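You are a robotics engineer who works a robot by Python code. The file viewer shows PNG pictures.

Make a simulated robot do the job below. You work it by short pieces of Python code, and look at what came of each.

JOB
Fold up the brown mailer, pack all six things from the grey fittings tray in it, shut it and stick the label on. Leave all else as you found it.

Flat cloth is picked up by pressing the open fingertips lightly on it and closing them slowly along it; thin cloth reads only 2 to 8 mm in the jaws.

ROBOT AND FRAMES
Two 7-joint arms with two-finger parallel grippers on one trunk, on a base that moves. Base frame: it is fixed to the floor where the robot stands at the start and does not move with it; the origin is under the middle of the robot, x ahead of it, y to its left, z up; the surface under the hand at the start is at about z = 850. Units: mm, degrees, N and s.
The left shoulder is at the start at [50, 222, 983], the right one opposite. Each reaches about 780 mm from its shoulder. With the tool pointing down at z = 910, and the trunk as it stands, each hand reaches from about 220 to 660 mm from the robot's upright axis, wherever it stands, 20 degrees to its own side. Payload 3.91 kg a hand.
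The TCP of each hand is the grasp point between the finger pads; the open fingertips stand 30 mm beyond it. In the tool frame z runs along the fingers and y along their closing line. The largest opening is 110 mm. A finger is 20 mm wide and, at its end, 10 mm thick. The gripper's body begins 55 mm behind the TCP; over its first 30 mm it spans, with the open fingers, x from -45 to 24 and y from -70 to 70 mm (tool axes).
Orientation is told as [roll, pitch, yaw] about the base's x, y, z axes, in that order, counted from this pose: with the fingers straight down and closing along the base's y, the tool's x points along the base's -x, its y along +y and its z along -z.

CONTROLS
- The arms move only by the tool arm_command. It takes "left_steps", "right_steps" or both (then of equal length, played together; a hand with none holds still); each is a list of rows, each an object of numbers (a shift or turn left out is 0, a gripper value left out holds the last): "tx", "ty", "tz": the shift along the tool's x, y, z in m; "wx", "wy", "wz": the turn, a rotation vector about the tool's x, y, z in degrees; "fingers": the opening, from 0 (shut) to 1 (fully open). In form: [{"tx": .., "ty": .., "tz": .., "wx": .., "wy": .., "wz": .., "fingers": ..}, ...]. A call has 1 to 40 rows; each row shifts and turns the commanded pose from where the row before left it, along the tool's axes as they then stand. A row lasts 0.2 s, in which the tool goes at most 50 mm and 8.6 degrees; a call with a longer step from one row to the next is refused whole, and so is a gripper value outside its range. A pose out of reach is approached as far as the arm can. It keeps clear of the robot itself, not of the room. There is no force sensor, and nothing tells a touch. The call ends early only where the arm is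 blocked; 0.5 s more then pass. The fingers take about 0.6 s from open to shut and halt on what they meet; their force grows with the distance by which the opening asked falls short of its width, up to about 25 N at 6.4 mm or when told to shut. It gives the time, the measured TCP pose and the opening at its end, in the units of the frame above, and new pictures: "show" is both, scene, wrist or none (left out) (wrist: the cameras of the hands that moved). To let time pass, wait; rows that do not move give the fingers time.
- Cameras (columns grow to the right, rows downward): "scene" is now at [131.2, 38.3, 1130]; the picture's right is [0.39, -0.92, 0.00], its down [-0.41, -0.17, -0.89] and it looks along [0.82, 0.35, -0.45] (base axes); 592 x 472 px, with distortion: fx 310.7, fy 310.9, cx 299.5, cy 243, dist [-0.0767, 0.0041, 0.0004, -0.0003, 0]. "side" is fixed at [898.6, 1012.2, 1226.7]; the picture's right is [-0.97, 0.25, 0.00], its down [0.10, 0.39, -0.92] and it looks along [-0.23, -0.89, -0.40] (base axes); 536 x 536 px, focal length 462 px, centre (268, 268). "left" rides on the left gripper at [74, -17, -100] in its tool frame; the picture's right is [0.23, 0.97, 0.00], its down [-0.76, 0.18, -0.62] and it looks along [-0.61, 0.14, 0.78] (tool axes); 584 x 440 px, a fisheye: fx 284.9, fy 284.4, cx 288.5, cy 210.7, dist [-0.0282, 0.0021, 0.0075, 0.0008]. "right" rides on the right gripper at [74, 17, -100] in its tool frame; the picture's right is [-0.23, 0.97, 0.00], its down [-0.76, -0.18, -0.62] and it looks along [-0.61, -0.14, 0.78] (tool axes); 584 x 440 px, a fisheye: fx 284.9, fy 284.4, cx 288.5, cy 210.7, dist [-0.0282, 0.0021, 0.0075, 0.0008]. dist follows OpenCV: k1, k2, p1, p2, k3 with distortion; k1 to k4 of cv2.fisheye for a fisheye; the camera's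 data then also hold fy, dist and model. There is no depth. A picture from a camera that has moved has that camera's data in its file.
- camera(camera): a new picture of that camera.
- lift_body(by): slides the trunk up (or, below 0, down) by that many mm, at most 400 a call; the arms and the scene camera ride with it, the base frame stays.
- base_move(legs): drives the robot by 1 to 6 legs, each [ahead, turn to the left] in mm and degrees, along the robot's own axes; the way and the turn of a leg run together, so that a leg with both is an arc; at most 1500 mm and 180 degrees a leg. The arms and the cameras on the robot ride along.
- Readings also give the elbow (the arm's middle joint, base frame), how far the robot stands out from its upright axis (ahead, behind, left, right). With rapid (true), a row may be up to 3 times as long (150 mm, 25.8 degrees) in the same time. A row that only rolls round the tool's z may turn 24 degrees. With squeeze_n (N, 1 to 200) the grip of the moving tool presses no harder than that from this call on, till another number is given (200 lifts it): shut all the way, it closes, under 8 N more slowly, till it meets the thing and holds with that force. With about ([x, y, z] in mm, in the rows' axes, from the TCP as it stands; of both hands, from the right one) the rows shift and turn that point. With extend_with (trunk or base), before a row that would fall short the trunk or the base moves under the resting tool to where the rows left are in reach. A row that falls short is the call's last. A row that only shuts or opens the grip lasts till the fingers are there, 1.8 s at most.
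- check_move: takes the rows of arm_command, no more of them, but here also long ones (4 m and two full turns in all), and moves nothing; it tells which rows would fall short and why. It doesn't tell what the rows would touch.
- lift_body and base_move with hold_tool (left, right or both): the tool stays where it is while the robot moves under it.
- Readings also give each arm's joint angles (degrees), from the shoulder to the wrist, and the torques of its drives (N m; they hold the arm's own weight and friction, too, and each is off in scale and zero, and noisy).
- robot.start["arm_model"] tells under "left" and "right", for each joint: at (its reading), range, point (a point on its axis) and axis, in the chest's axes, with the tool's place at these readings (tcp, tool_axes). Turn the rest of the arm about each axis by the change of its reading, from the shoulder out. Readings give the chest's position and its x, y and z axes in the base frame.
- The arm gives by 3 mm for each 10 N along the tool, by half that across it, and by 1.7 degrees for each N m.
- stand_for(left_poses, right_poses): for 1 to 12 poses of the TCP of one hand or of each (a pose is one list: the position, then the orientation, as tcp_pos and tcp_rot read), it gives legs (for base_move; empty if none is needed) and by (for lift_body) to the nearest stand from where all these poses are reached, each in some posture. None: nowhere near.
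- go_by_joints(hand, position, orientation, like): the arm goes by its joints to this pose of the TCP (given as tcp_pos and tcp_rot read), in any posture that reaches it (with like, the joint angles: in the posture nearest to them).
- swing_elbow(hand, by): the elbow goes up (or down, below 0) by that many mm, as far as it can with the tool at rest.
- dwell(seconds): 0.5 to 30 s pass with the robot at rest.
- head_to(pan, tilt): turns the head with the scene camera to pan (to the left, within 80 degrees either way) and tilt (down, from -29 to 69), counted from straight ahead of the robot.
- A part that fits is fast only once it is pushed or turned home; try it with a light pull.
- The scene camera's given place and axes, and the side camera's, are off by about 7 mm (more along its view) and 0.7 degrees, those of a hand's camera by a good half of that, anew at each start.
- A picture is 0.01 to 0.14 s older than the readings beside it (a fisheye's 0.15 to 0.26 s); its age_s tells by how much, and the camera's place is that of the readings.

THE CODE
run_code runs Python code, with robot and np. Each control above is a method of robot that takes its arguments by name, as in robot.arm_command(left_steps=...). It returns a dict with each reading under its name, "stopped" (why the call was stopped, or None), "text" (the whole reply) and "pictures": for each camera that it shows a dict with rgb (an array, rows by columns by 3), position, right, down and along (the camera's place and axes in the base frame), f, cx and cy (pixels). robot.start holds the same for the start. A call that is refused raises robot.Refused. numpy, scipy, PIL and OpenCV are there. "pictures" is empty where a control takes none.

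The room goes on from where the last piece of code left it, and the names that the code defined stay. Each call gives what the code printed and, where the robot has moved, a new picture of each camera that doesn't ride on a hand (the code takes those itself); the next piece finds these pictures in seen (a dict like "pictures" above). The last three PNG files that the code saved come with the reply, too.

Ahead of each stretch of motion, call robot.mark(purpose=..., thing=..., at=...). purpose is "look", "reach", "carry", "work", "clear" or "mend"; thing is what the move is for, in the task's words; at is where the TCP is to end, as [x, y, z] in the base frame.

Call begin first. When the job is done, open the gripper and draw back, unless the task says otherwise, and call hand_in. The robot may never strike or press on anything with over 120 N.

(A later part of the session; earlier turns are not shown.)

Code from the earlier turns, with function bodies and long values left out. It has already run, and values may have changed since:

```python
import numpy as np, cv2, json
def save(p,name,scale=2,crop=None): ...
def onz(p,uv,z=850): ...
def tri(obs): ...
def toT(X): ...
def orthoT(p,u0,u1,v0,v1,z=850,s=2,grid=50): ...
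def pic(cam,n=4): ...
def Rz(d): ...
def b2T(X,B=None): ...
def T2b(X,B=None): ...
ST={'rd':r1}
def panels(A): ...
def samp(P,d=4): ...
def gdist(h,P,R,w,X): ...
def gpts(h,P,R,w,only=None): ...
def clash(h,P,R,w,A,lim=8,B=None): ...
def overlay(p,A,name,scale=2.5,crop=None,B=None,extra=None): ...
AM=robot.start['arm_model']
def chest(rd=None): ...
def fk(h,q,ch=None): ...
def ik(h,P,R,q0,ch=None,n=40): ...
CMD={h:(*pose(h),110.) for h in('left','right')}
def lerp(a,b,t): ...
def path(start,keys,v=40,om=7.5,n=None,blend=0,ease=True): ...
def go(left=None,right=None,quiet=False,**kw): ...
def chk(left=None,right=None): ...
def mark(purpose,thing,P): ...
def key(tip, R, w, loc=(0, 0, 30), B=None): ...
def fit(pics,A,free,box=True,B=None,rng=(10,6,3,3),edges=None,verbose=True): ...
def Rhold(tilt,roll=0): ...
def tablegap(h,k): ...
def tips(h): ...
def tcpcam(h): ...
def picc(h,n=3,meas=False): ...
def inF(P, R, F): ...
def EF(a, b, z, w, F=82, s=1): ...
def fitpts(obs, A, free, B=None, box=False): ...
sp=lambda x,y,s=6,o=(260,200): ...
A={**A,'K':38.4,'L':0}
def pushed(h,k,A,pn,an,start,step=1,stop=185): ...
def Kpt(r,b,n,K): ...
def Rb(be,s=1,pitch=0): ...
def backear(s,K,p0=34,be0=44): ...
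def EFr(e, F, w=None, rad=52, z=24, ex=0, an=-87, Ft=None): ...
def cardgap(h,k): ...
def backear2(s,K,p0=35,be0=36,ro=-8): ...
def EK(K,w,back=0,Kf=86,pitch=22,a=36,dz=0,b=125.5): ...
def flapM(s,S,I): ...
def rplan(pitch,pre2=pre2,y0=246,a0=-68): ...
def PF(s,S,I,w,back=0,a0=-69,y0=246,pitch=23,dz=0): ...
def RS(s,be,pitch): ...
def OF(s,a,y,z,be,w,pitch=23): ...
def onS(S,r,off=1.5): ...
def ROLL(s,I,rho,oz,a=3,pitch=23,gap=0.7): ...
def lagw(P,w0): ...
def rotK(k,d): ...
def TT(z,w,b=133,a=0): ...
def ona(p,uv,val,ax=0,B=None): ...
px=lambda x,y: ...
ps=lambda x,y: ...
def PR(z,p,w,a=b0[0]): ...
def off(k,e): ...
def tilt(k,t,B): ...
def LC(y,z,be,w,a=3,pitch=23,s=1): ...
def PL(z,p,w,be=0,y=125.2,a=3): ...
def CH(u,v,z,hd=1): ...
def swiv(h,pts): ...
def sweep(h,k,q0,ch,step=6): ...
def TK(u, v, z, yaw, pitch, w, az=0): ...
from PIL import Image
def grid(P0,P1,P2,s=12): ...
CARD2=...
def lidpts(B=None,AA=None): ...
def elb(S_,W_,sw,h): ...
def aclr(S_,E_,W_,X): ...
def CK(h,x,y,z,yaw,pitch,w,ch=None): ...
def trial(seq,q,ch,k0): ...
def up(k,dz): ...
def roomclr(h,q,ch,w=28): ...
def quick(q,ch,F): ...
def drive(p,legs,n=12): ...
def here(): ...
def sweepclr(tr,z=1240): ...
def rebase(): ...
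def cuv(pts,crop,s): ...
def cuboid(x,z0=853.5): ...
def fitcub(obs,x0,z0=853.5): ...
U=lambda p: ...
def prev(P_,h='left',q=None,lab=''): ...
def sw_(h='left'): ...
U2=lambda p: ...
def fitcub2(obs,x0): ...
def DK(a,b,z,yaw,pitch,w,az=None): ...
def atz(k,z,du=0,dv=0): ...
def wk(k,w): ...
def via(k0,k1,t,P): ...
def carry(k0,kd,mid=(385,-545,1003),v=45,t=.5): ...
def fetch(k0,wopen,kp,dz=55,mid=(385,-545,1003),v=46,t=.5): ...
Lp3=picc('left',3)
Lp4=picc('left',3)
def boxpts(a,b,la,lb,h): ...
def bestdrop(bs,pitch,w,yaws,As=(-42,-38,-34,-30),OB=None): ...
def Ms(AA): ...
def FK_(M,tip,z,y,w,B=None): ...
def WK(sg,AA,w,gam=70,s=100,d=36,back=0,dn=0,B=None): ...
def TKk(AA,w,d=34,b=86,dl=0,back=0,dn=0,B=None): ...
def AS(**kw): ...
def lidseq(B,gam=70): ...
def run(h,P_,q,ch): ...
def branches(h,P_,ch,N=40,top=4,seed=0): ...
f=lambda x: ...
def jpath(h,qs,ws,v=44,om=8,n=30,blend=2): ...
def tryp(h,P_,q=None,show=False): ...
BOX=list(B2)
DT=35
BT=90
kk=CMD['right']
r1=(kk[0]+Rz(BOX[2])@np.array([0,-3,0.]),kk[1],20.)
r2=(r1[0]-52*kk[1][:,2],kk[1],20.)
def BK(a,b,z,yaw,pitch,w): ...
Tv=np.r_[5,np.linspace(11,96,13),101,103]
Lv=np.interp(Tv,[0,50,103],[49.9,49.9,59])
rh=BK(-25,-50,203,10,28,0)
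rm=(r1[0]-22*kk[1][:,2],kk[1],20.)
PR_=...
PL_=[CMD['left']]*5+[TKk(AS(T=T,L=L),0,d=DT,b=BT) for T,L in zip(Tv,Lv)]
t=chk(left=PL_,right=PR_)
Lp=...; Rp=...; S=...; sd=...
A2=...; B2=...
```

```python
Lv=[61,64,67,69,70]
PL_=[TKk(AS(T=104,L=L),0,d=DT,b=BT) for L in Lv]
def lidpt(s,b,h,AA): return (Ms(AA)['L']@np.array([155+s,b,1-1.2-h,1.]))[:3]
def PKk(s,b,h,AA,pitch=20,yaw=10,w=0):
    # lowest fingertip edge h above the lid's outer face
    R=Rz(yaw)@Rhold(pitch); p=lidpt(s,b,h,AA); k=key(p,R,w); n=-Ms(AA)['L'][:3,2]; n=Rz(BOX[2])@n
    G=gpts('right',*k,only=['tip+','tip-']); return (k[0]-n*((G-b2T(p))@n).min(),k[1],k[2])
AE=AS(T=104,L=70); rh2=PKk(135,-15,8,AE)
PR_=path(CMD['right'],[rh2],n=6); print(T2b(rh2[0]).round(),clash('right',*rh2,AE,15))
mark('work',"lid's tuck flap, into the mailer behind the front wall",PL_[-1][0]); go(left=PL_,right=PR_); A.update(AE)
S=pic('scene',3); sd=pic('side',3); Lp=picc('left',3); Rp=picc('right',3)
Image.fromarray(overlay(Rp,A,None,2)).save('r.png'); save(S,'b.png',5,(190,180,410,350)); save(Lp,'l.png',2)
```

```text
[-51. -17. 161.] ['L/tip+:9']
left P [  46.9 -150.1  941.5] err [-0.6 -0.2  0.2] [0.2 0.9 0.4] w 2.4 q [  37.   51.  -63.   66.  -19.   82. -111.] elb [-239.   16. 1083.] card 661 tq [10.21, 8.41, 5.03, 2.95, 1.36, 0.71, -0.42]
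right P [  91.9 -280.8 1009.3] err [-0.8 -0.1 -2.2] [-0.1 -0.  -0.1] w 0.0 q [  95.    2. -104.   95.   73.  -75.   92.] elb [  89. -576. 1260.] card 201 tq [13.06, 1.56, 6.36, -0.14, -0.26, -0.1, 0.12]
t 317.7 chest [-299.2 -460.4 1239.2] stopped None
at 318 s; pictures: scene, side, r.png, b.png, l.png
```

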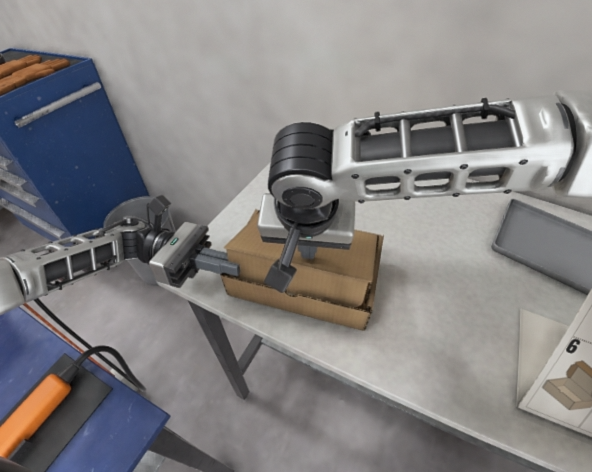

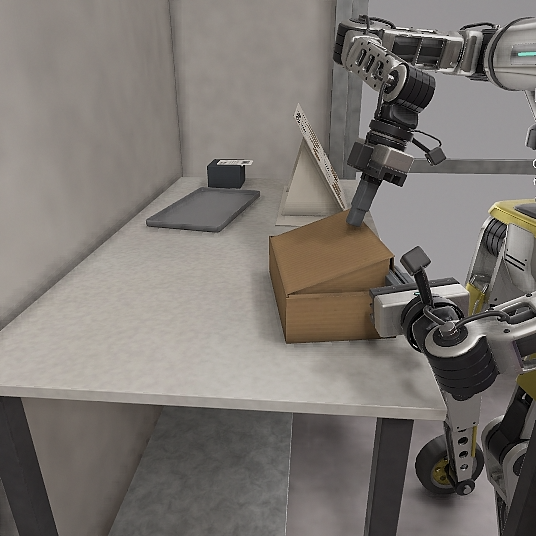

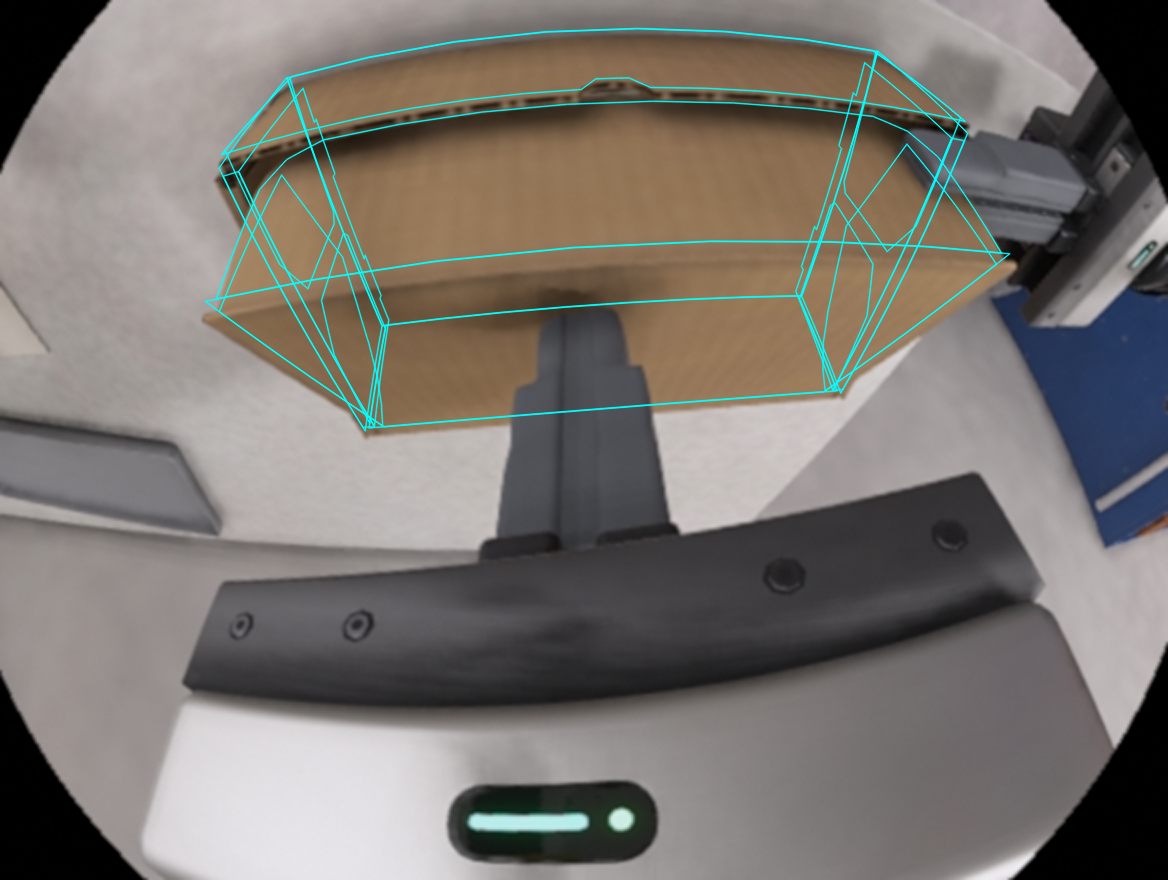

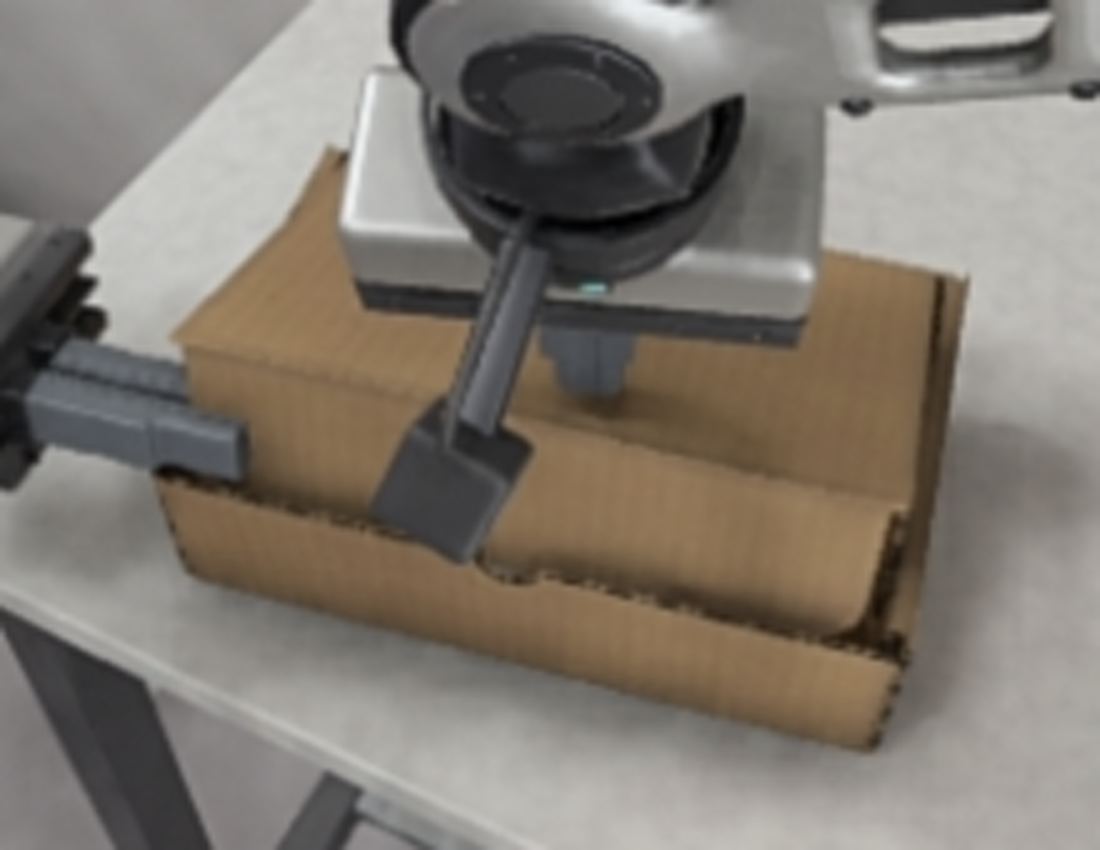

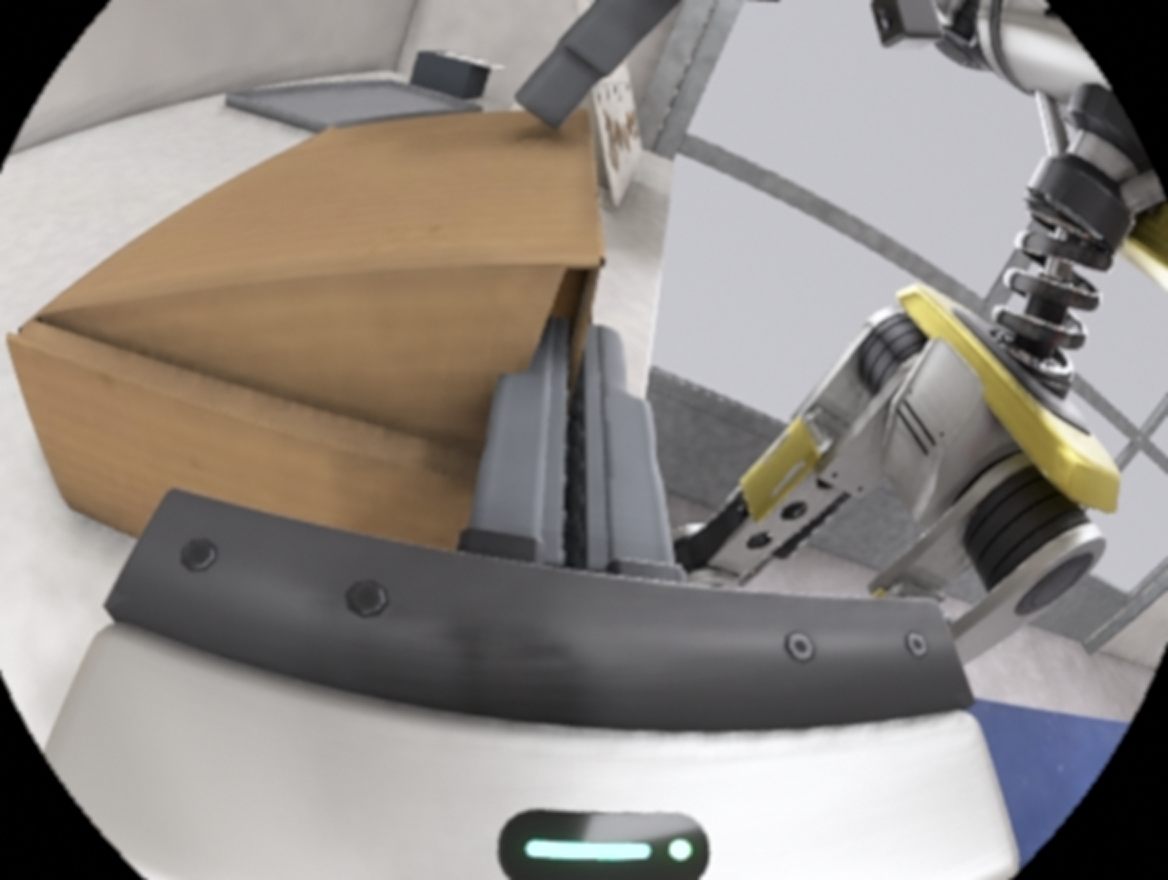

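```python
kk=CMD['left']; nrm=Rz(BOX[2])@(-Ms(A)['T'][:3,2]); print(nrm.round(2))
l1=(kk[0]+5.5*nrm,kk[1],12.); l2=(l1[0]-45*kk[1][:,2]+np.array([0,0,6.]),kk[1],14.); l3=(l1[0]-75*kk[1][:,2]+np.array([0,0,20.]),kk[1],14.)
rt=PKk(135,-15,2,A)
PL_=[kk,l1,l1,lerp(l1,l2,.4),l2,l3]
PR_=[rt]*5+[PKk(135,-15,0,AS(L=L)) for L in(72,75.5,79,82.5,86,88.5,90.5)]
print(chk(left=PL_,right=PR_))
mark('work','lid, pressed shut',PR_[-1][0]); go(left=PL_,right=PR_); A.update(L=89,T=90)
S=pic('scene',3); sd=pic('side',3); Lp=picc('left',3); Rp=picc('right',3)
Image.fromarray(overlay(Rp,A,None,2)).save('r.png'); save(S,'b.png',5,(190,180,410,350)); save(sd,'l.png',5,(260,200,440,360))
```

```text
[-1.  -0.2  0.1]
every row is in reach
left P [ 28.9 -78.6 961.2] err [ 0.  -1.6 -0.6] [-0.  -0.1 -0.3] w 13.9 q [  40.   54.  -63.   57.  -17.   94. -113.] elb [-239.   28. 1098.] card 662 tq [9.63, 9.77, 4.47, 1.31, 1.14, 0.34, -0.02]
right P [  78.3 -282.6  953.8] err [-1.7  0.4  0.5] [-0.  -0.2 -0.2] w 0.0 q [  90.   -0. -110.   94.   67.  -71.   96.] elb [  88. -566. 1232.] card 188 tq [10.17, -0.06, 4.7, 0.06, -0.01, 0.09, 0.14]
t 320.3 chest [-301.  -459.8 1236.5] stopped None
at 320 s; pictures: scene, side, r.png, b.png, l.png
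```

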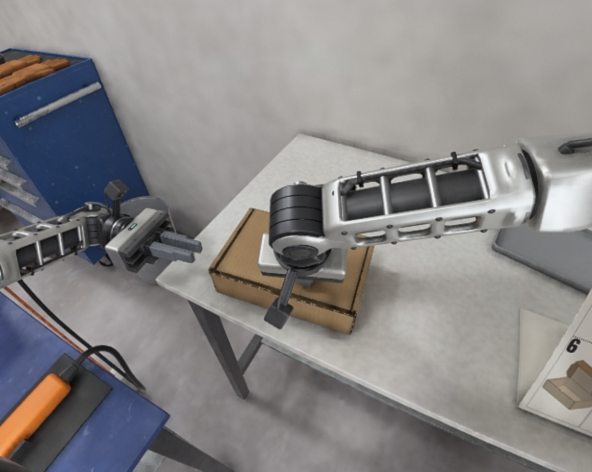

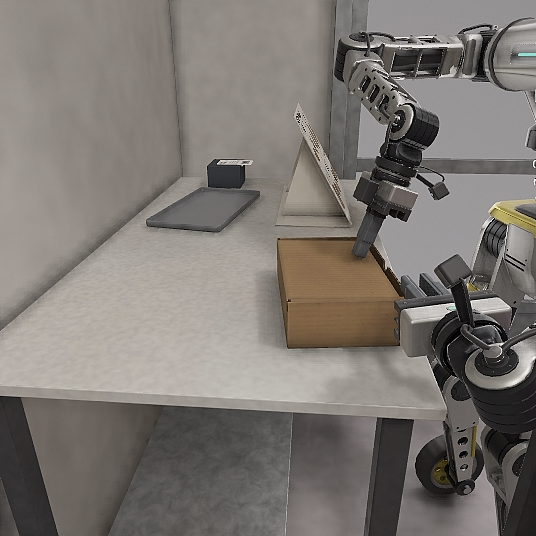

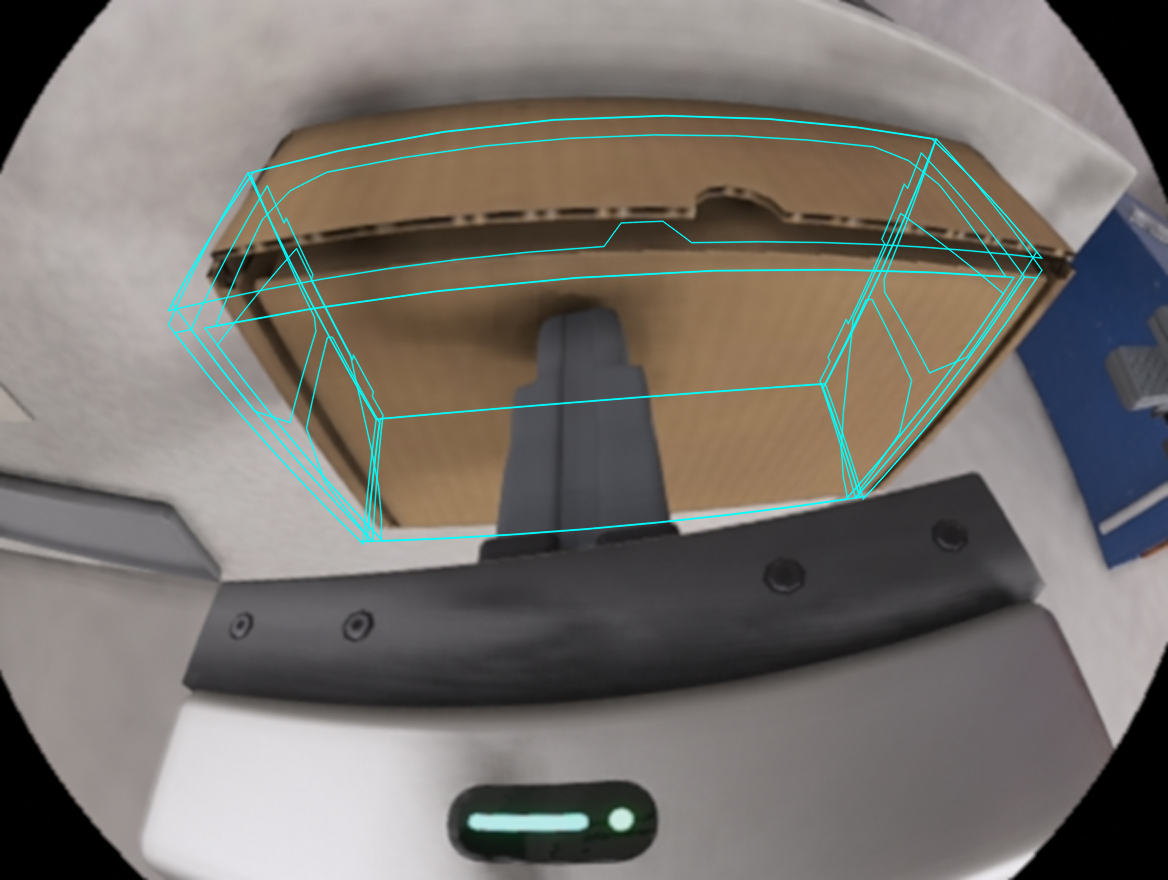

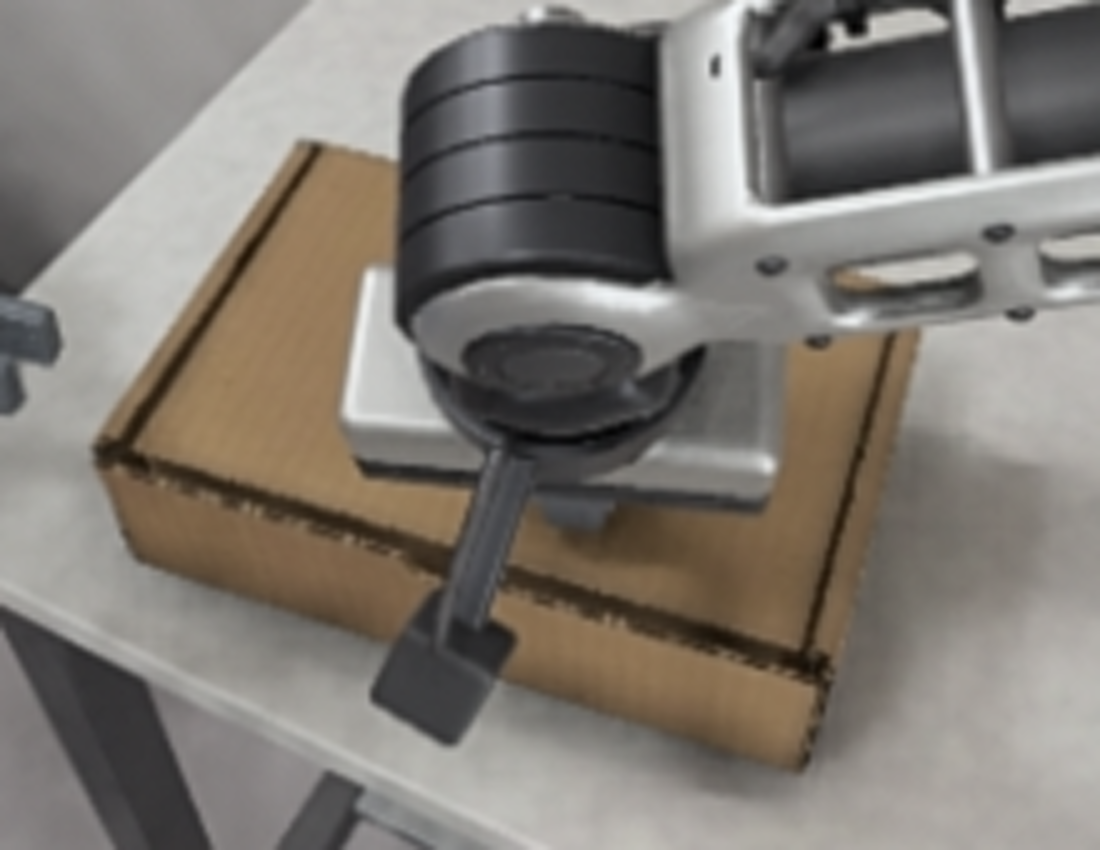

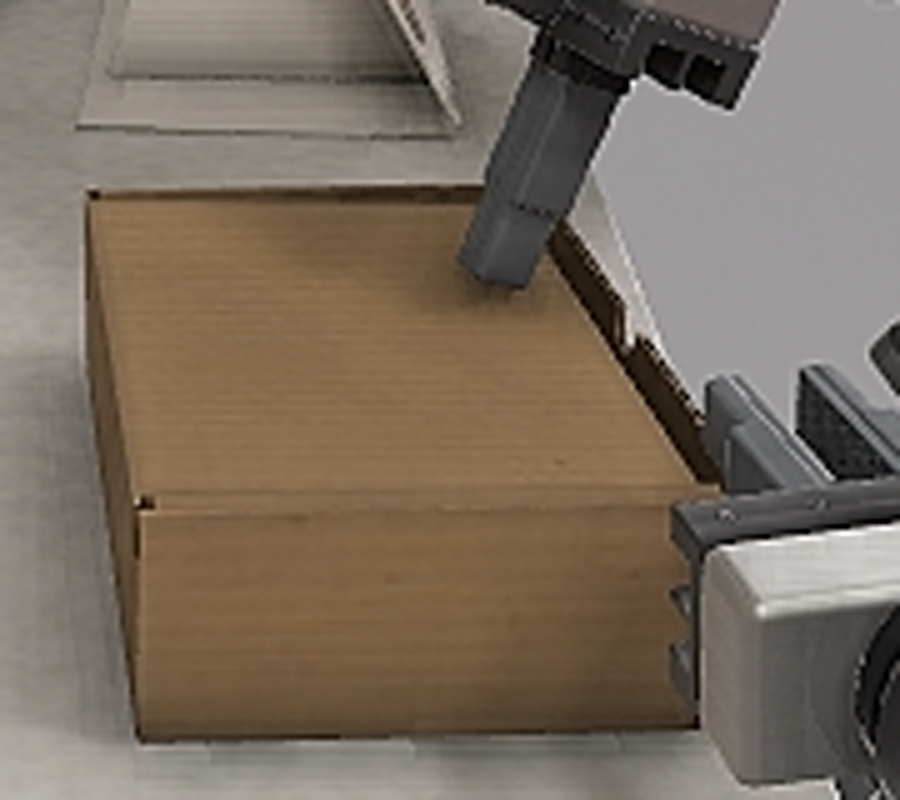

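```python
A3,B3=fit([S,Rp,sd],A,['F'],B=[130,-238,7],rng=(6,4,2,2),edges={'F':[0,1,2,6,7],'Sl':[0,1,2,3],'Sr':[2],'K':[2]})
Image.fromarray(overlay(Rp,A3,None,2,B=B3)).save('r.png')
U3=lambda p:cuv(p,(0,100),7); US=lambda p:cuv(p,(170,80),4)
LC_={}
for n,ob_ in {'FL':[(Lp3,U3((360,90))),(Lp4,U2((57,311))),(sd,US((327,340)))],'FR':[(Lp3,U3((103,178))),(sd,US((335,321)))],'BL':[(Lp3,U3((627,795))),(sd,US((188,336)))],'BR':[(Lp3,U3((352,780))),(sd,US((203,319)))],'disp FL bottom':[(Lp3,U3((818,100))),(Lp4,U2((231,295))),(sd,US((290,432)))]}.items():
    X,e=tri(ob_); print(n,toT(X).round(1),e)
for z in(915,920,925): print(z,toT(onz(Lp3,U3([(360,90),(103,178),(352,780),(627,795)]),z)).round(1).tolist())
print(toT(onz(Lp3,U3([(535,300),(785,922),(362,878),(128,372)]),919)).round(1).tolist(),toT(onz(Lp3,U3([(818,100),(982,660)]),850)).round(1).tolist())
save(Lp4,'a.png',8,(0,135,125,290)); save(sd,'b.png',12,(195,145,270,200))
```

```text
fit box [ 130.6 -239.1    7.3] {'F': np.float64(86.4)} n [84, 131, 122] med 0.49
FL [  367.3 -1061.3   918.6] [array([0.1, 0.2]), array([-0.9, -3.9]), array([-0.8, -0.2])]
FR [  368.  -1144.2   917.6] [array([-0. , -0.1]), array([-0.,  0.])]
BL [  481.2 -1053.1   922.7] [array([ 0. , -2.5]), array([-0.7, -0.5])]
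BR [  484.4 -1138.3   920.2] [array([-0., -2.]), array([-0.6, -0.4])]
disp FL bottom [  398.7 -1032.6   849.1] [array([ 0.2, -1.5]), array([-1.2, -4.6]), array([-1.7, -0.5])]
915 [[367.8, -1066.2, 915.0], [368.6, -1148.7, 915.0], [492.0, -1150.1, 915.0], [491.2, -1065.4, 915.0]]
920 [[366.9, -1059.5, 920.0], [367.7, -1139.9, 920.0], [487.8, -1141.2, 920.0], [487.0, -1058.8, 920.0]]
925 [[366.0, -1052.9, 925.0], [366.8, -1131.1, 925.0], [483.7, -1132.3, 925.0], [482.8, -1052.2, 925.0]]
[[402.5, -1035.8, 919.0], [512.2, -1035.7, 919.0], [513.2, -1159.1, 919.0], [402.3, -1157.9, 919.0]] [[400.2, -1032.7, 850.0], [508.4, -1032.6, 850.0]]
at 320 s; pictures: r.png, a.png, b.png
```

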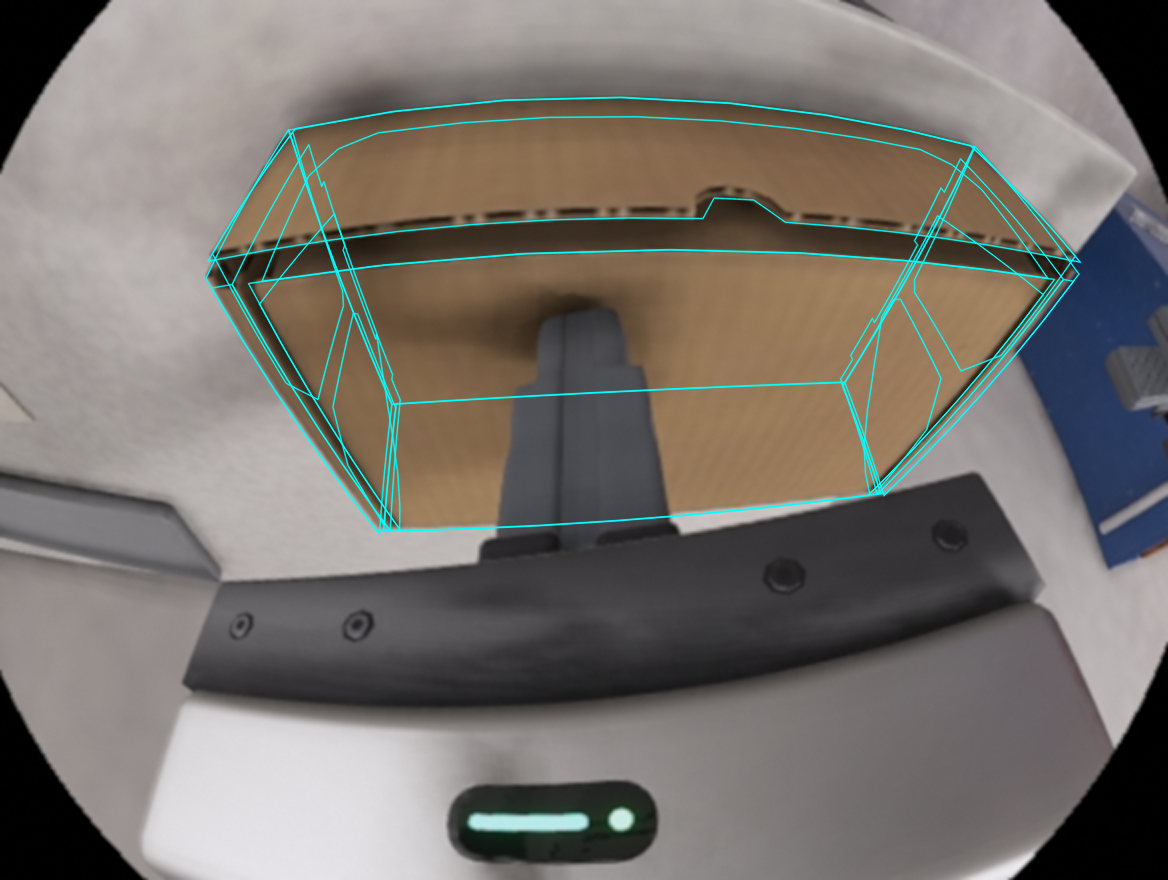

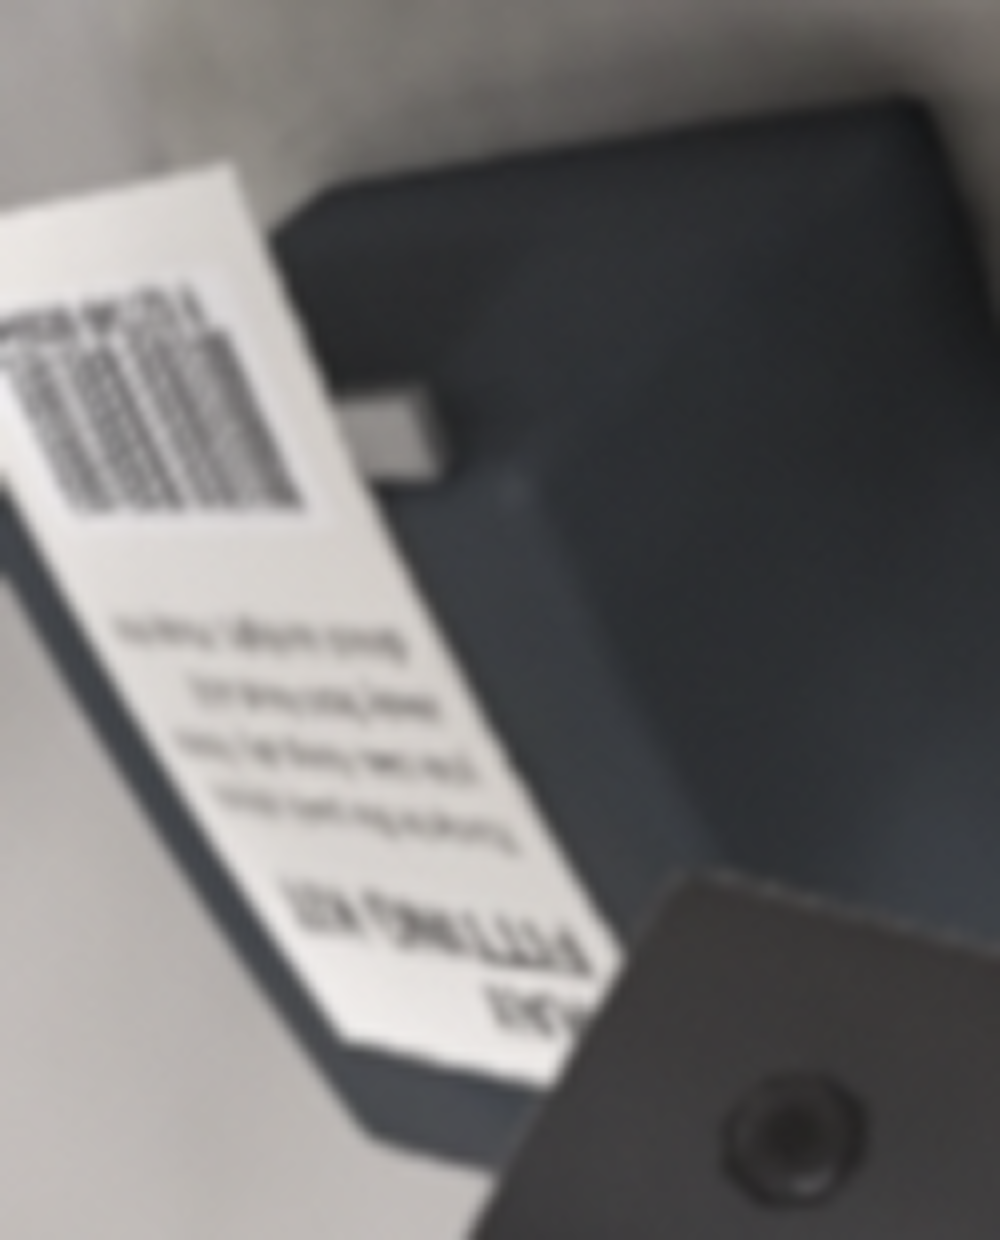

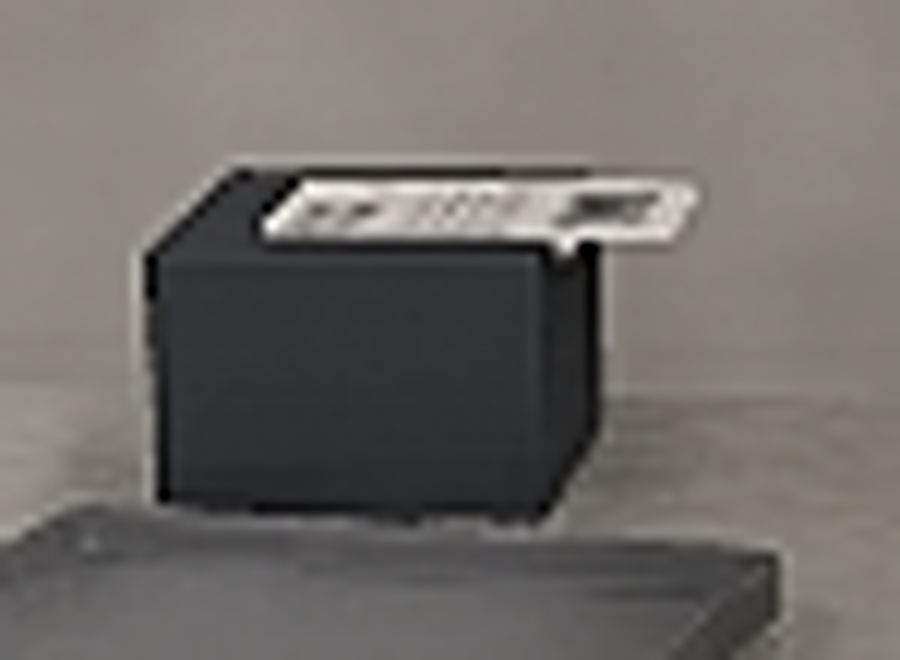

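```python
BOX=list(B3); A.update(F=86.4,K=90.8,L=90.5,T=89,Wl=89,Wr=89)
im=orthoT(Lp3,350,530,-1180,-1020,z=920.3,s=5,grid=10); Image.fromarray(im).save('a.png')
kp=TK(377,-1100,914,0,5,98,0)
def LK_(a,b,z,pitch,w): return key((a,b,z),Rhold(pitch),w)
kq=LK_(-50,-21,76,2,0); kq2=LK_(45,-21,76,10,0)
qn=np.array(ST['rd']['right_joint angles'])
for cu,cv,hd in [(-178,-580,28),(-178,-620,28),(-178,-660,28),(-195,-580,38),(-195,-620,38),(-205,-600,48)]:
    ch=CH(cu,cv,1238,hd); e,res=sweep('right',kp,[85,40,-110,60,100,-60,60],ch,step=8); s=f'{cu,cv,hd} e{e:.0f} max sw {res[-1][0]:.0f} '
    for sw in(10,25,40):
        r=min(res,key=lambda x:abs(x[0]-sw)); pts=fk('right',r[2],ch)[2]; s+=f'| {r[0]:.0f}: card {aclr(pts[1],pts[3],pts[5],CARD2):.0f} wall {pts[3][1]-72+1235:.0f} '
    print(s,r[2].round())
    for k in(kq,kq2):
        q,e,pts=ik('right',k[0],k[1],qn,ch,n=100); print('     place',round(e),q.round(),round(swiv('right',pts)),round(aclr(pts[1],pts[3],pts[5],CARD2)))
```

```text
(-178, -580, 28) e0 max sw 70 | 10: card 16 wall 138 | 24: card 30 wall 141 | 41: card 46 wall 152  [ 11.  98. -52.  58. 123. -56. -17.]
     place 0 [ 82. -15. -99.  69.  83. -81. 106.] 2 94
     place 0 [  84.  -14. -102.   59.   80.  -79.   96.] 6 94
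(-178, -620, 28) e0 max sw 74 | 9: card 14 wall 95 | 26: card 35 wall 99 | 40: card 50 wall 111  [ 12. 100. -52.  69. 118. -53.  -7.]
     place 30 [ 75. -21. -90.  53.  73. -87.  98.] -11 75
     place 42 [ 77. -21. -90.  38.  68. -83.  86.] -9 78
(-178, -660, 28) e0 max sw 74 | 10: card 22 wall 54 | 25: card 40 wall 59 | 40: card 56 wall 74  [  7. 102. -47.  77. 115. -51.   2.]
     place 130 [ 76. -21. -90.  37.  74. -85.  91.] -9 50
     place 112 [ 77. -21. -89.  16.  69. -80.  76.] -8 53
(-195, -580, 38) e0 max sw 71 | 9: card 14 wall 166 | 23: card 28 wall 168 | 39: card 43 wall 176  [  66.  104. -107.   53.  124.  -58.  -23.]
     place 0 [  86.   -2. -103.   80.   87.  -77.  113.] 8 102
     place 0 [  88.    1. -106.   71.   83.  -76.  103.] 12 99
(-195, -620, 38) e0 max sw 72 | 11: card 17 wall 121 | 24: card 32 wall 124 | 39: card 48 wall 134  [ 58. 107. -99.  65. 119. -55. -13.]
     place 0 [  84.   -9. -102.   66.   87.  -79.  106.] 6 99
     place 0 [  85.   -8. -104.   55.   84.  -77.   96.] 10 97
(-205, -600, 48) e0 max sw 69 | 5: card 11 wall 176 | 23: card 29 wall 177 | 40: card 44 wall 185  [  76.  115. -118.   53.  125.  -58.  -25.]
     place 0 [  87.    9. -104.   84.   87.  -76.  117.] 9 104
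     place 0 [  89.   12. -107.   76.   83.  -76.  107.] 13 101
at 320 s; pictures: a.png
```

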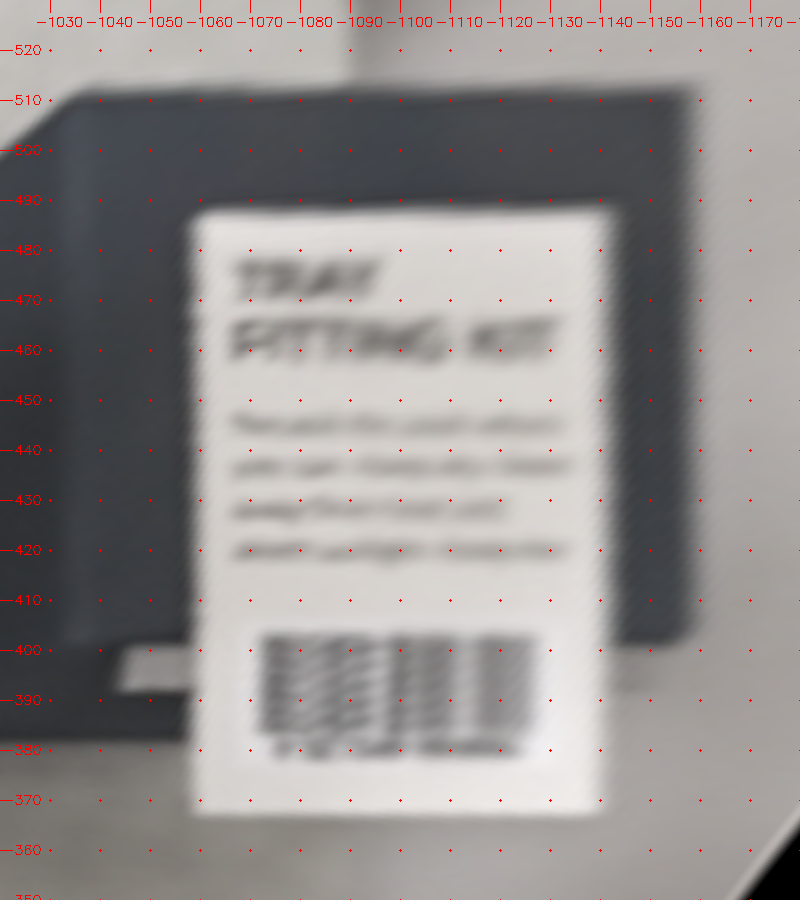

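```python
ALL=np.vstack([b2T(samp(Q)) for n,Q in panels(A).items()])[::2]
P,R,pts,_=fk('left',np.array([50,62,-72,100,-35,75,-113.])); lp=(P,R,14.); cq=chest(); rel=lambda X:(cq[1].T@(X-cq[0])).round()
print(rel(P),rel(pts[3]),rel(pts[5]),R[:,2].round(2))
PL_=path(CMD['left'],[up(CMD['left'],45),lp],v=44,om=8,blend=1); tryp('left',PL_)
kr=CMD['right']; rt=CK('right',420,-10,-175,0,12,30); PR_=path(kr,[up(kr,40),rt],v=40,om=8,blend=1); PR_=[wk(k,0) for k in PR_[:2]]+PR_[2:]; qr=tryp('right',PR_); print(rt[0].round())
TG=(-200,-612,40); chL=CH(TG[0],TG[1],1238,TG[2])
k0=CK('right',420,-10,-175,0,12,30,chL); print(k0[0].round())
kp=TK(377,-1100,914,0,2,98,0)
def showp(P_,q,ch,every=2):
    for i,k in enumerate(P_):
        q,e,pts=ik('right',k[0],k[1],q,ch)
        if i%every==0 or i==len(P_)-1: print(i,k[0].round(),q.round(),'e',round(e),'sw',round(swiv('right',pts)),'arm',round(aclr(pts[1],pts[3],pts[5],CARD2)),'grip',round(min(gdist('right',*k,CARD2).values())),'wall',round(pts[3][1]-72+1235))
    return q
PO=path(k0,[(np.array([350,-480,1090.]),lerp(k0,kp,.35)[1],60),(np.array([410,-700,1090.]),lerp(k0,kp,.7)[1],90),(np.array([392,-1050,1060.]),kp[1],98),up(kp,55),kp],v=46,om=8,blend=2)
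q=showp(PO,qr,chL)
```

```text
[ 325.  158. -228.] [174. 476. -96.] [ 405.  321. -174.] [-0.2 -0.9 -0.3]
n 7 e 0.0 clr 47 table 79 card 576 marg 21 step [1. 3. 1. 9. 5. 3. 2.] [  45.   61.  -65.  100.  -38.   77. -111.]
n 5 e 0.0 clr 19 table 90 card 141 marg 23 step [4. 5. 2. 3. 5. 2. 3.] [ 103.   17. -102.  104.   88.  -79.   87.]
[ 108. -363. 1062.]
[ 128. -350. 1063.]
0 [ 148. -361. 1065.] [ 103.   21. -102.  105.   88.  -79.   85.] e 0 sw 14 arm 120 grip 219 wall 525
2 [ 225. -407. 1075.] [ 104.   34. -103.  105.   90.  -79.   76.] e 0 sw 12 arm 116 grip 170 wall 458
4 [ 299. -459. 1083.] [ 105.   46. -103.  101.   91.  -81.   67.] e 0 sw 10 arm 112 grip 138 wall 399
6 [ 355. -528. 1089.] [ 106.   57. -104.   99.   92.  -83.   58.] e 0 sw 7 arm 107 grip 92 wall 341
8 [ 386. -613. 1090.] [ 108.   70. -105.  100.   92.  -86.   52.] e 0 sw 3 arm 101 grip 76 wall 279
10 [ 399. -702. 1087.] [ 111.   83. -105.  100.   90.  -90.   44.] e 0 sw -1 arm 81 grip 78 wall 224
12 [ 403. -792. 1082.] [ 112.   95. -104.   99.   87.  -94.   35.] e 0 sw -7 arm 67 grip 82 wall 183
14 [ 401. -883. 1074.] [ 110.  104. -100.   93.   85.  -97.   23.] e 0 sw -10 arm 72 grip 79 wall 157
16 [ 395. -972. 1064.] [106. 110. -96.  84.  83. -96.  11.] e 0 sw -11 arm 71 grip 73 wall 143
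18 [  387. -1059.  1041.] [105. 112. -97.  69.  83. -92.  -3.] e 0 sw -9 arm 64 grip 63 wall 138
20 [  376. -1100.   967.] [ 111.  113. -113.   59.   86.  -80.  -12.] e 0 sw 0 arm 23 grip 53 wall 140
21 [  376. -1100.   944.] [ 112.  112. -119.   57.   88.  -76.  -12.] e 0 sw 4 arm 11 grip 64 wall 142
at 320 s; pictures: none, as the robot has not moved
```

```python
def summ(P_,q,ch):
    m=999; me=0; mm=999; rg=np.array(AM['right']['range']); st=0
    for k in P_:
        q2,e,pts=ik('right',k[0],k[1],q,ch); st=max(st,np.abs(q2-q).max()); q=q2; m=min(m,aclr(pts[1],pts[3],pts[5],CARD2)); me=max(me,e); mm=min(mm,np.minimum(q-rg[:,0],rg[:,1]-q).min())
    return q,f'arm {m:.0f} e{me:.0f} marg{mm:.0f} st{st:.0f} sw{swiv("right",pts):.0f} {q.round()}'
kq=LK_(-50,-21,76,0,0)
PB=path(kp,[up(kp,60),(np.array([385,-1040,1070.]),kp[1],0),(np.array([410,-700,1090.]),kp[1],0),(np.array([320,-460,1080.]),kq[1],0),up(kq,90),kq],v=46,om=8,blend=2)
for TG in[(-200,-612,40),(-185,-600,30)]:
  chL=CH(TG[0],TG[1],1238,TG[2]); k0=CK('right',420,-10,-175,0,12,30,chL)
  PO=path(k0,[(np.array([350,-480,1090.]),lerp(k0,kp,.35)[1],60),(np.array([410,-700,1090.]),lerp(k0,kp,.7)[1],90),(np.array([392,-1050,1060.]),kp[1],98),up(kp,55),kp],v=46,om=8,blend=2)
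  print(TG,len(PO))
  for i in(0,8,12,17):
    q,s=summ(PO[:i+1],qr,chL); e,res=sweep('right',PO[i],q,chL,step=5)
    for sw in(30,45):
        r=min(res,key=lambda x:abs(x[0]-sw)); q1,s1=summ(PO[i+1:],r[2],chL); q2,s2=summ(PB,q1,chL); print(' ',i,round(r[0]),r[2].round(),'OUT',s1,'BACK',s2)
```

```text
(-200, -612, 40) 22
  0 30 [ 115.   17. -116.  105.   98.  -66.   85.] OUT arm 5 e0 marg16 st10 sw-2 [ 118.  113. -120.   57.   83.  -79.  -12.] BACK arm 17 e0 marg19 st10 sw3 [ 83.  -3. -99.  70.  86. -80. 107.]
  0 46 [ 126.   10. -129.  105.  109.  -53.   81.] OUT arm 2 e0 marg15 st9 sw-4 [ 120.  114. -120.   57.   81.  -80.  -13.] BACK arm 15 e0 marg19 st10 sw3 [ 83.  -3. -99.  70.  87. -80. 107.]
  8 23 [ 138.   61. -145.  100.  105.  -71.   49.] OUT arm -5 e0 marg9 st11 sw-11 [ 127.  115. -120.   57.   76.  -83.  -13.] BACK arm 8 e0 marg18 st9 sw4 [  84.   -4. -100.   70.   87.  -79.  107.]
  8 23 [ 138.   61. -145.  100.  105.  -71.   49.] OUT arm -5 e0 marg9 st11 sw-11 [ 127.  115. -120.   57.   76.  -83.  -13.] BACK arm 8 e0 marg18 st9 sw4 [  84.   -4. -100.   70.   87.  -79.  107.]
  12 29 [  5. 115. -22.  99. 112. -67.  30.] OUT arm 57 e0 marg29 st12 sw47 [ 48. 105. -97.  57. 130. -57. -20.] BACK arm 70 e298 marg2 st27 sw24 [-64. 145.  62.  96. 100. -57. 120.]
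  12 46 [ -5. 126. -25.  99. 126. -56.  23.] OUT arm 60 e0 marg22 st9 sw50 [ 43. 105. -94.  57. 132. -56. -21.] BACK arm 73 e298 marg2 st17 sw24 [-64. 145.  62.  96. 100. -57. 120.]
  17 31 [ 40. 116. -68.  77. 116. -69.  -0.] OUT arm 55 e0 marg33 st10 sw44 [ 54. 105. -99.  57. 126. -58. -19.] BACK arm 28 e0 marg10 st20 sw-4 [ 79.  -3. -94.  70.  81. -84. 106.]
  17 46 [ 23. 119. -64.  77. 129. -62.  -6.] OUT arm 60 e0 marg31 st9 sw50 [ 42. 105. -94.  57. 133. -55. -21.] BACK arm 73 e298 marg2 st16 sw24 [-64. 145.  62.  96. 100. -57. 120.]
(-185, -600, 30) 21
  0 30 [ 115.   16. -116.  103.   98.  -66.   84.] OUT arm 28 e0 marg21 st10 sw19 [ 100.   97. -121.   59.  101.  -69.  -10.] BACK arm 36 e0 marg7 st10 sw1 [ 81. -16. -98.  62.  85. -81. 102.]
  0 46 [ 126.    9. -128.  103.  110.  -54.   80.] OUT arm 28 e0 marg20 st10 sw18 [ 101.   97. -122.   59.  101.  -69.  -10.] BACK arm 35 e0 marg7 st10 sw1 [ 82. -16. -99.  62.  86. -81. 102.]
  8 28 [ 134.   54. -144.   96.  109.  -69.   47.] OUT arm 26 e0 marg13 st11 sw17 [ 105.   97. -125.   59.  100.  -70.  -10.] BACK arm 34 e0 marg7 st11 sw2 [ 82. -16. -99.  62.  86. -80. 102.]
  8 28 [ 134.   54. -144.   96.  109.  -69.   47.] OUT arm 26 e0 marg13 st11 sw17 [ 105.   97. -125.   59.  100.  -70.  -10.] BACK arm 34 e0 marg7 st11 sw2 [ 82. -16. -99.  62.  86. -80. 102.]
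  12 2 [ 147.   85. -145.   94.   93.  -88.   32.] OUT arm 25 e0 marg12 st12 sw16 [ 110.   98. -128.   59.   98.  -70.  -10.] BACK arm 32 e0 marg7 st11 sw2 [ 82. -16. -99.  62.  87. -80. 102.]
  12 2 [ 147.   85. -145.   94.   93.  -88.   32.] OUT arm 25 e0 marg12 st12 sw16 [ 110.   98. -128.   59.   98.  -70.  -10.] BACK arm 32 e0 marg7 st11 sw2 [ 82. -16. -99.  62.  87. -80. 102.]
  17 29 [ 21. 106. -47.  69. 114. -71.  -4.] OUT arm 47 e0 marg43 st7 sw37 [ 22.  97. -60.  59. 118. -61. -13.] BACK arm 62 e358 marg2 st26 sw21 [-64. 145.  66. 101.  97. -58. 125.]
  17 44 [  3. 112. -43.  69. 128. -64.  -9.] OUT arm 54 e0 marg36 st5 sw43 [  4.  99. -47.  59. 125. -58. -15.] BACK arm 70 e358 marg2 st10 sw21 [-64. 145.  66. 101.  97. -58. 125.]
at 320 s; pictures: none, as the robot has not moved
```

```python
for TG in[(-125,-560,5),(-125,-620,5),(-150,-540,15),(-150,-580,15),(-150,-630,15),(-168,-600,22),(-168,-650,22)]:
  chL=CH(TG[0],TG[1],1238,TG[2]); k0=CK('right',420,-10,-175,0,12,30,chL)
  for pitch in(2,-4):
    kp=TK(377,-1100,914,0,pitch,98,0)
    PO=path(k0,[(np.array([390,-560,1100.]),lerp(k0,kp,.35)[1],60),(np.array([415,-720,1100.]),lerp(k0,kp,.7)[1],90),(np.array([392,-1050,1060.]),kp[1],98),up(kp,55),kp],v=46,om=8,blend=2)
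    q,s=summ(PO,qr,chL); e,res=sweep('right',kp,q,chL,step=6); r=max(res,key=lambda x:x[0] if x[2][2]>-140 else -99); pts=fk('right',r[2],chL)[2]
    print(TG,pitch,k0[0].round(),round(min(gdist('right',*k0,CARD2).values())),s,'| best sw',round(r[0]),round(aclr(pts[1],pts[3],pts[5],CARD2)),'wall',round(fk('right',q,chL)[2][3][1]-72+1235))
```

```text
(-125, -560, 5) 2 [ 294. -533. 1063.] 69 arm 25 e0 marg29 st9 sw17 [  83.   66. -104.   52.  101.  -70.  -11.] | best sw 36 43 wall 134
(-125, -560, 5) -4 [ 294. -533. 1063.] 69 arm 29 e0 marg25 st10 sw19 [  83.   60. -105.   41.  103.  -77.  -15.] | best sw 41 48 wall 154
(-125, -620, 5) 2 [ 294. -593. 1063.] 50 arm 28 e0 marg30 st13 sw16 [  86.   68. -105.   67.   96.  -70.    3.] | best sw 32 47 wall 69
(-125, -620, 5) -4 [ 294. -593. 1063.] 50 arm 32 e0 marg26 st14 sw17 [  85.   63. -106.   59.   99.  -76.   -0.] | best sw 36 55 wall 84
(-150, -540, 15) 2 [ 258. -441. 1063.] 137 arm 28 e0 marg27 st8 sw23 [  82.   76. -107.   45.  108.  -70.  -19.] | best sw 36 39 wall 170
(-150, -540, 15) -4 [ 258. -441. 1063.] 137 arm 30 e0 marg23 st10 sw24 [  80.   68. -107.   32.  109.  -77.  -24.] | best sw 46 44 wall 193
(-150, -580, 15) 2 [ 258. -481. 1063.] 99 arm 29 e0 marg27 st7 sw20 [  86.   79. -108.   58.  102.  -69.   -8.] | best sw 30 39 wall 122
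(-150, -580, 15) -4 [ 258. -481. 1063.] 99 arm 34 e0 marg23 st8 sw21 [  84.   73. -108.   49.  104.  -75.  -12.] | best sw 36 48 wall 138
(-150, -630, 15) 2 [ 258. -531. 1063.] 53 arm 31 e0 marg28 st8 sw17 [  88.   80. -109.   70.   97.  -68.    3.] | best sw 26 41 wall 68
(-150, -630, 15) -4 [ 258. -531. 1063.] 53 arm 36 e0 marg24 st8 sw19 [  87.   75. -109.   62.  100.  -75.    0.] | best sw 30 50 wall 82
(-168, -600, 22) 2 [ 225. -452. 1063.] 122 arm 31 e0 marg25 st9 sw20 [  89.   88. -112.   61.  102.  -68.   -6.] | best sw 23 34 wall 112
(-168, -600, 22) -4 [ 225. -452. 1063.] 122 arm 37 e0 marg21 st8 sw23 [  87.   82. -112.   53.  105.  -74.   -9.] | best sw 31 47 wall 128
(-168, -650, 22) 2 [ 225. -502. 1063.] 72 arm 34 e0 marg26 st8 sw17 [  90.   89. -112.   73.   96.  -68.    5.] | best sw 19 35 wall 60
(-168, -650, 22) -4 [ 225. -502. 1063.] 72 arm 39 e0 marg22 st8 sw19 [  89.   83. -111.   65.  100.  -74.    2.] | best sw 26 47 wall 73
at 320 s; pictures: none, as the robot has not moved
```

```python
TG=(-183,-592,30); chL=CH(TG[0],TG[1],1238,TG[2]); k0=CK('right',420,-10,-175,0,12,30,chL)
kp=TK(377,-1100,914,0,-6,98,0); kq=LK_(-50,-21,76,-7,0)
PO=path(k0,[(np.array([360,-500,1095.]),lerp(k0,kp,.35)[1],60),(np.array([415,-700,1095.]),lerp(k0,kp,.7)[1],90),(np.array([392,-1050,1060.]),kp[1],98),up(kp,55),kp],v=46,om=8,blend=2)
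PB=path(kp,[up(kp,60),(np.array([385,-1040,1070.]),kp[1],0),(np.array([410,-700,1090.]),kp[1],0),(np.array([320,-460,1080.]),kq[1],0),up(kq,90),kq],v=46,om=8,blend=2)
q,s=summ(PO,qr,chL); print(s); q,s=summ(PB,q,chL); print(s); q,s=summ(path(kq,[LK_(45,-21,76,10,50)]),q,chL); print(s)
P,R,pts,_=fk('left',np.array([45,85,-65,105,-38,60,-111.])); lp=(P,R,14.); print(rel(P),rel(pts[3]),rel(pts[5]))
PL_=path(CMD['left'],[up(CMD['left'],50),lp],v=44,om=8,blend=1); tryp('left',PL_); print(chk(left=PL_,right=PR_))
mark('clear','shut mailer',rt[0]); go(left=PL_,right=PR_)
S=pic('scene',3); sd=pic('side',3); Rp=picc('right',3)
save(Rp,'r.png',2); save(S,'b.png',5,(190,180,410,350)); save(sd,'l.png',5,(260,200,440,360))
```

```text
arm 42 e0 marg16 st11 sw28 [  87.   88. -117.   44.  111.  -75.  -17.]
arm 50 e0 marg9 st11 sw4 [  83.  -14. -100.   61.   95.  -78.   98.]
arm 92 e0 marg9 st5 sw4 [  82.  -14. -100.   56.   78.  -80.   95.]
[ 360.  282. -224.] [ 87. 517. -25.] [ 349.  440. -118.]
n 7 e 0.0 clr 50 table 82 card 617 marg 21 step [1. 6. 1. 9. 5. 6. 3.] [  41.   85.  -61.  105.  -38.   60. -111.]
every row is in reach
left P [ -24.8  -94.8 1013.5] err [-0.6  1.   0.5] [-0.  -0.3 -0.1] w 13.9 q [  40.   85.  -60.  105.  -38.   60. -111.] elb [-345.   64. 1213.] card 663 tq [6.66, 11.39, 5.71, 0.99, 0.92, 0.01, -0.02]
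right P [ 107.7 -365.2 1062.3] err [-0.2 -1.9  0.8] [0.1 0.  0.2] w 30.4 q [ 100.   18. -100.  104.   86.  -81.   87.] elb [  98. -658. 1289.] card 202 tq [12.84, 0.56, 6.36, -0.75, -0.13, -0.11, 0.1]
t 322.2 chest [-300.6 -460.  1240.1] stopped None
at 322 s; pictures: scene, side, r.png, b.png, l.png
```

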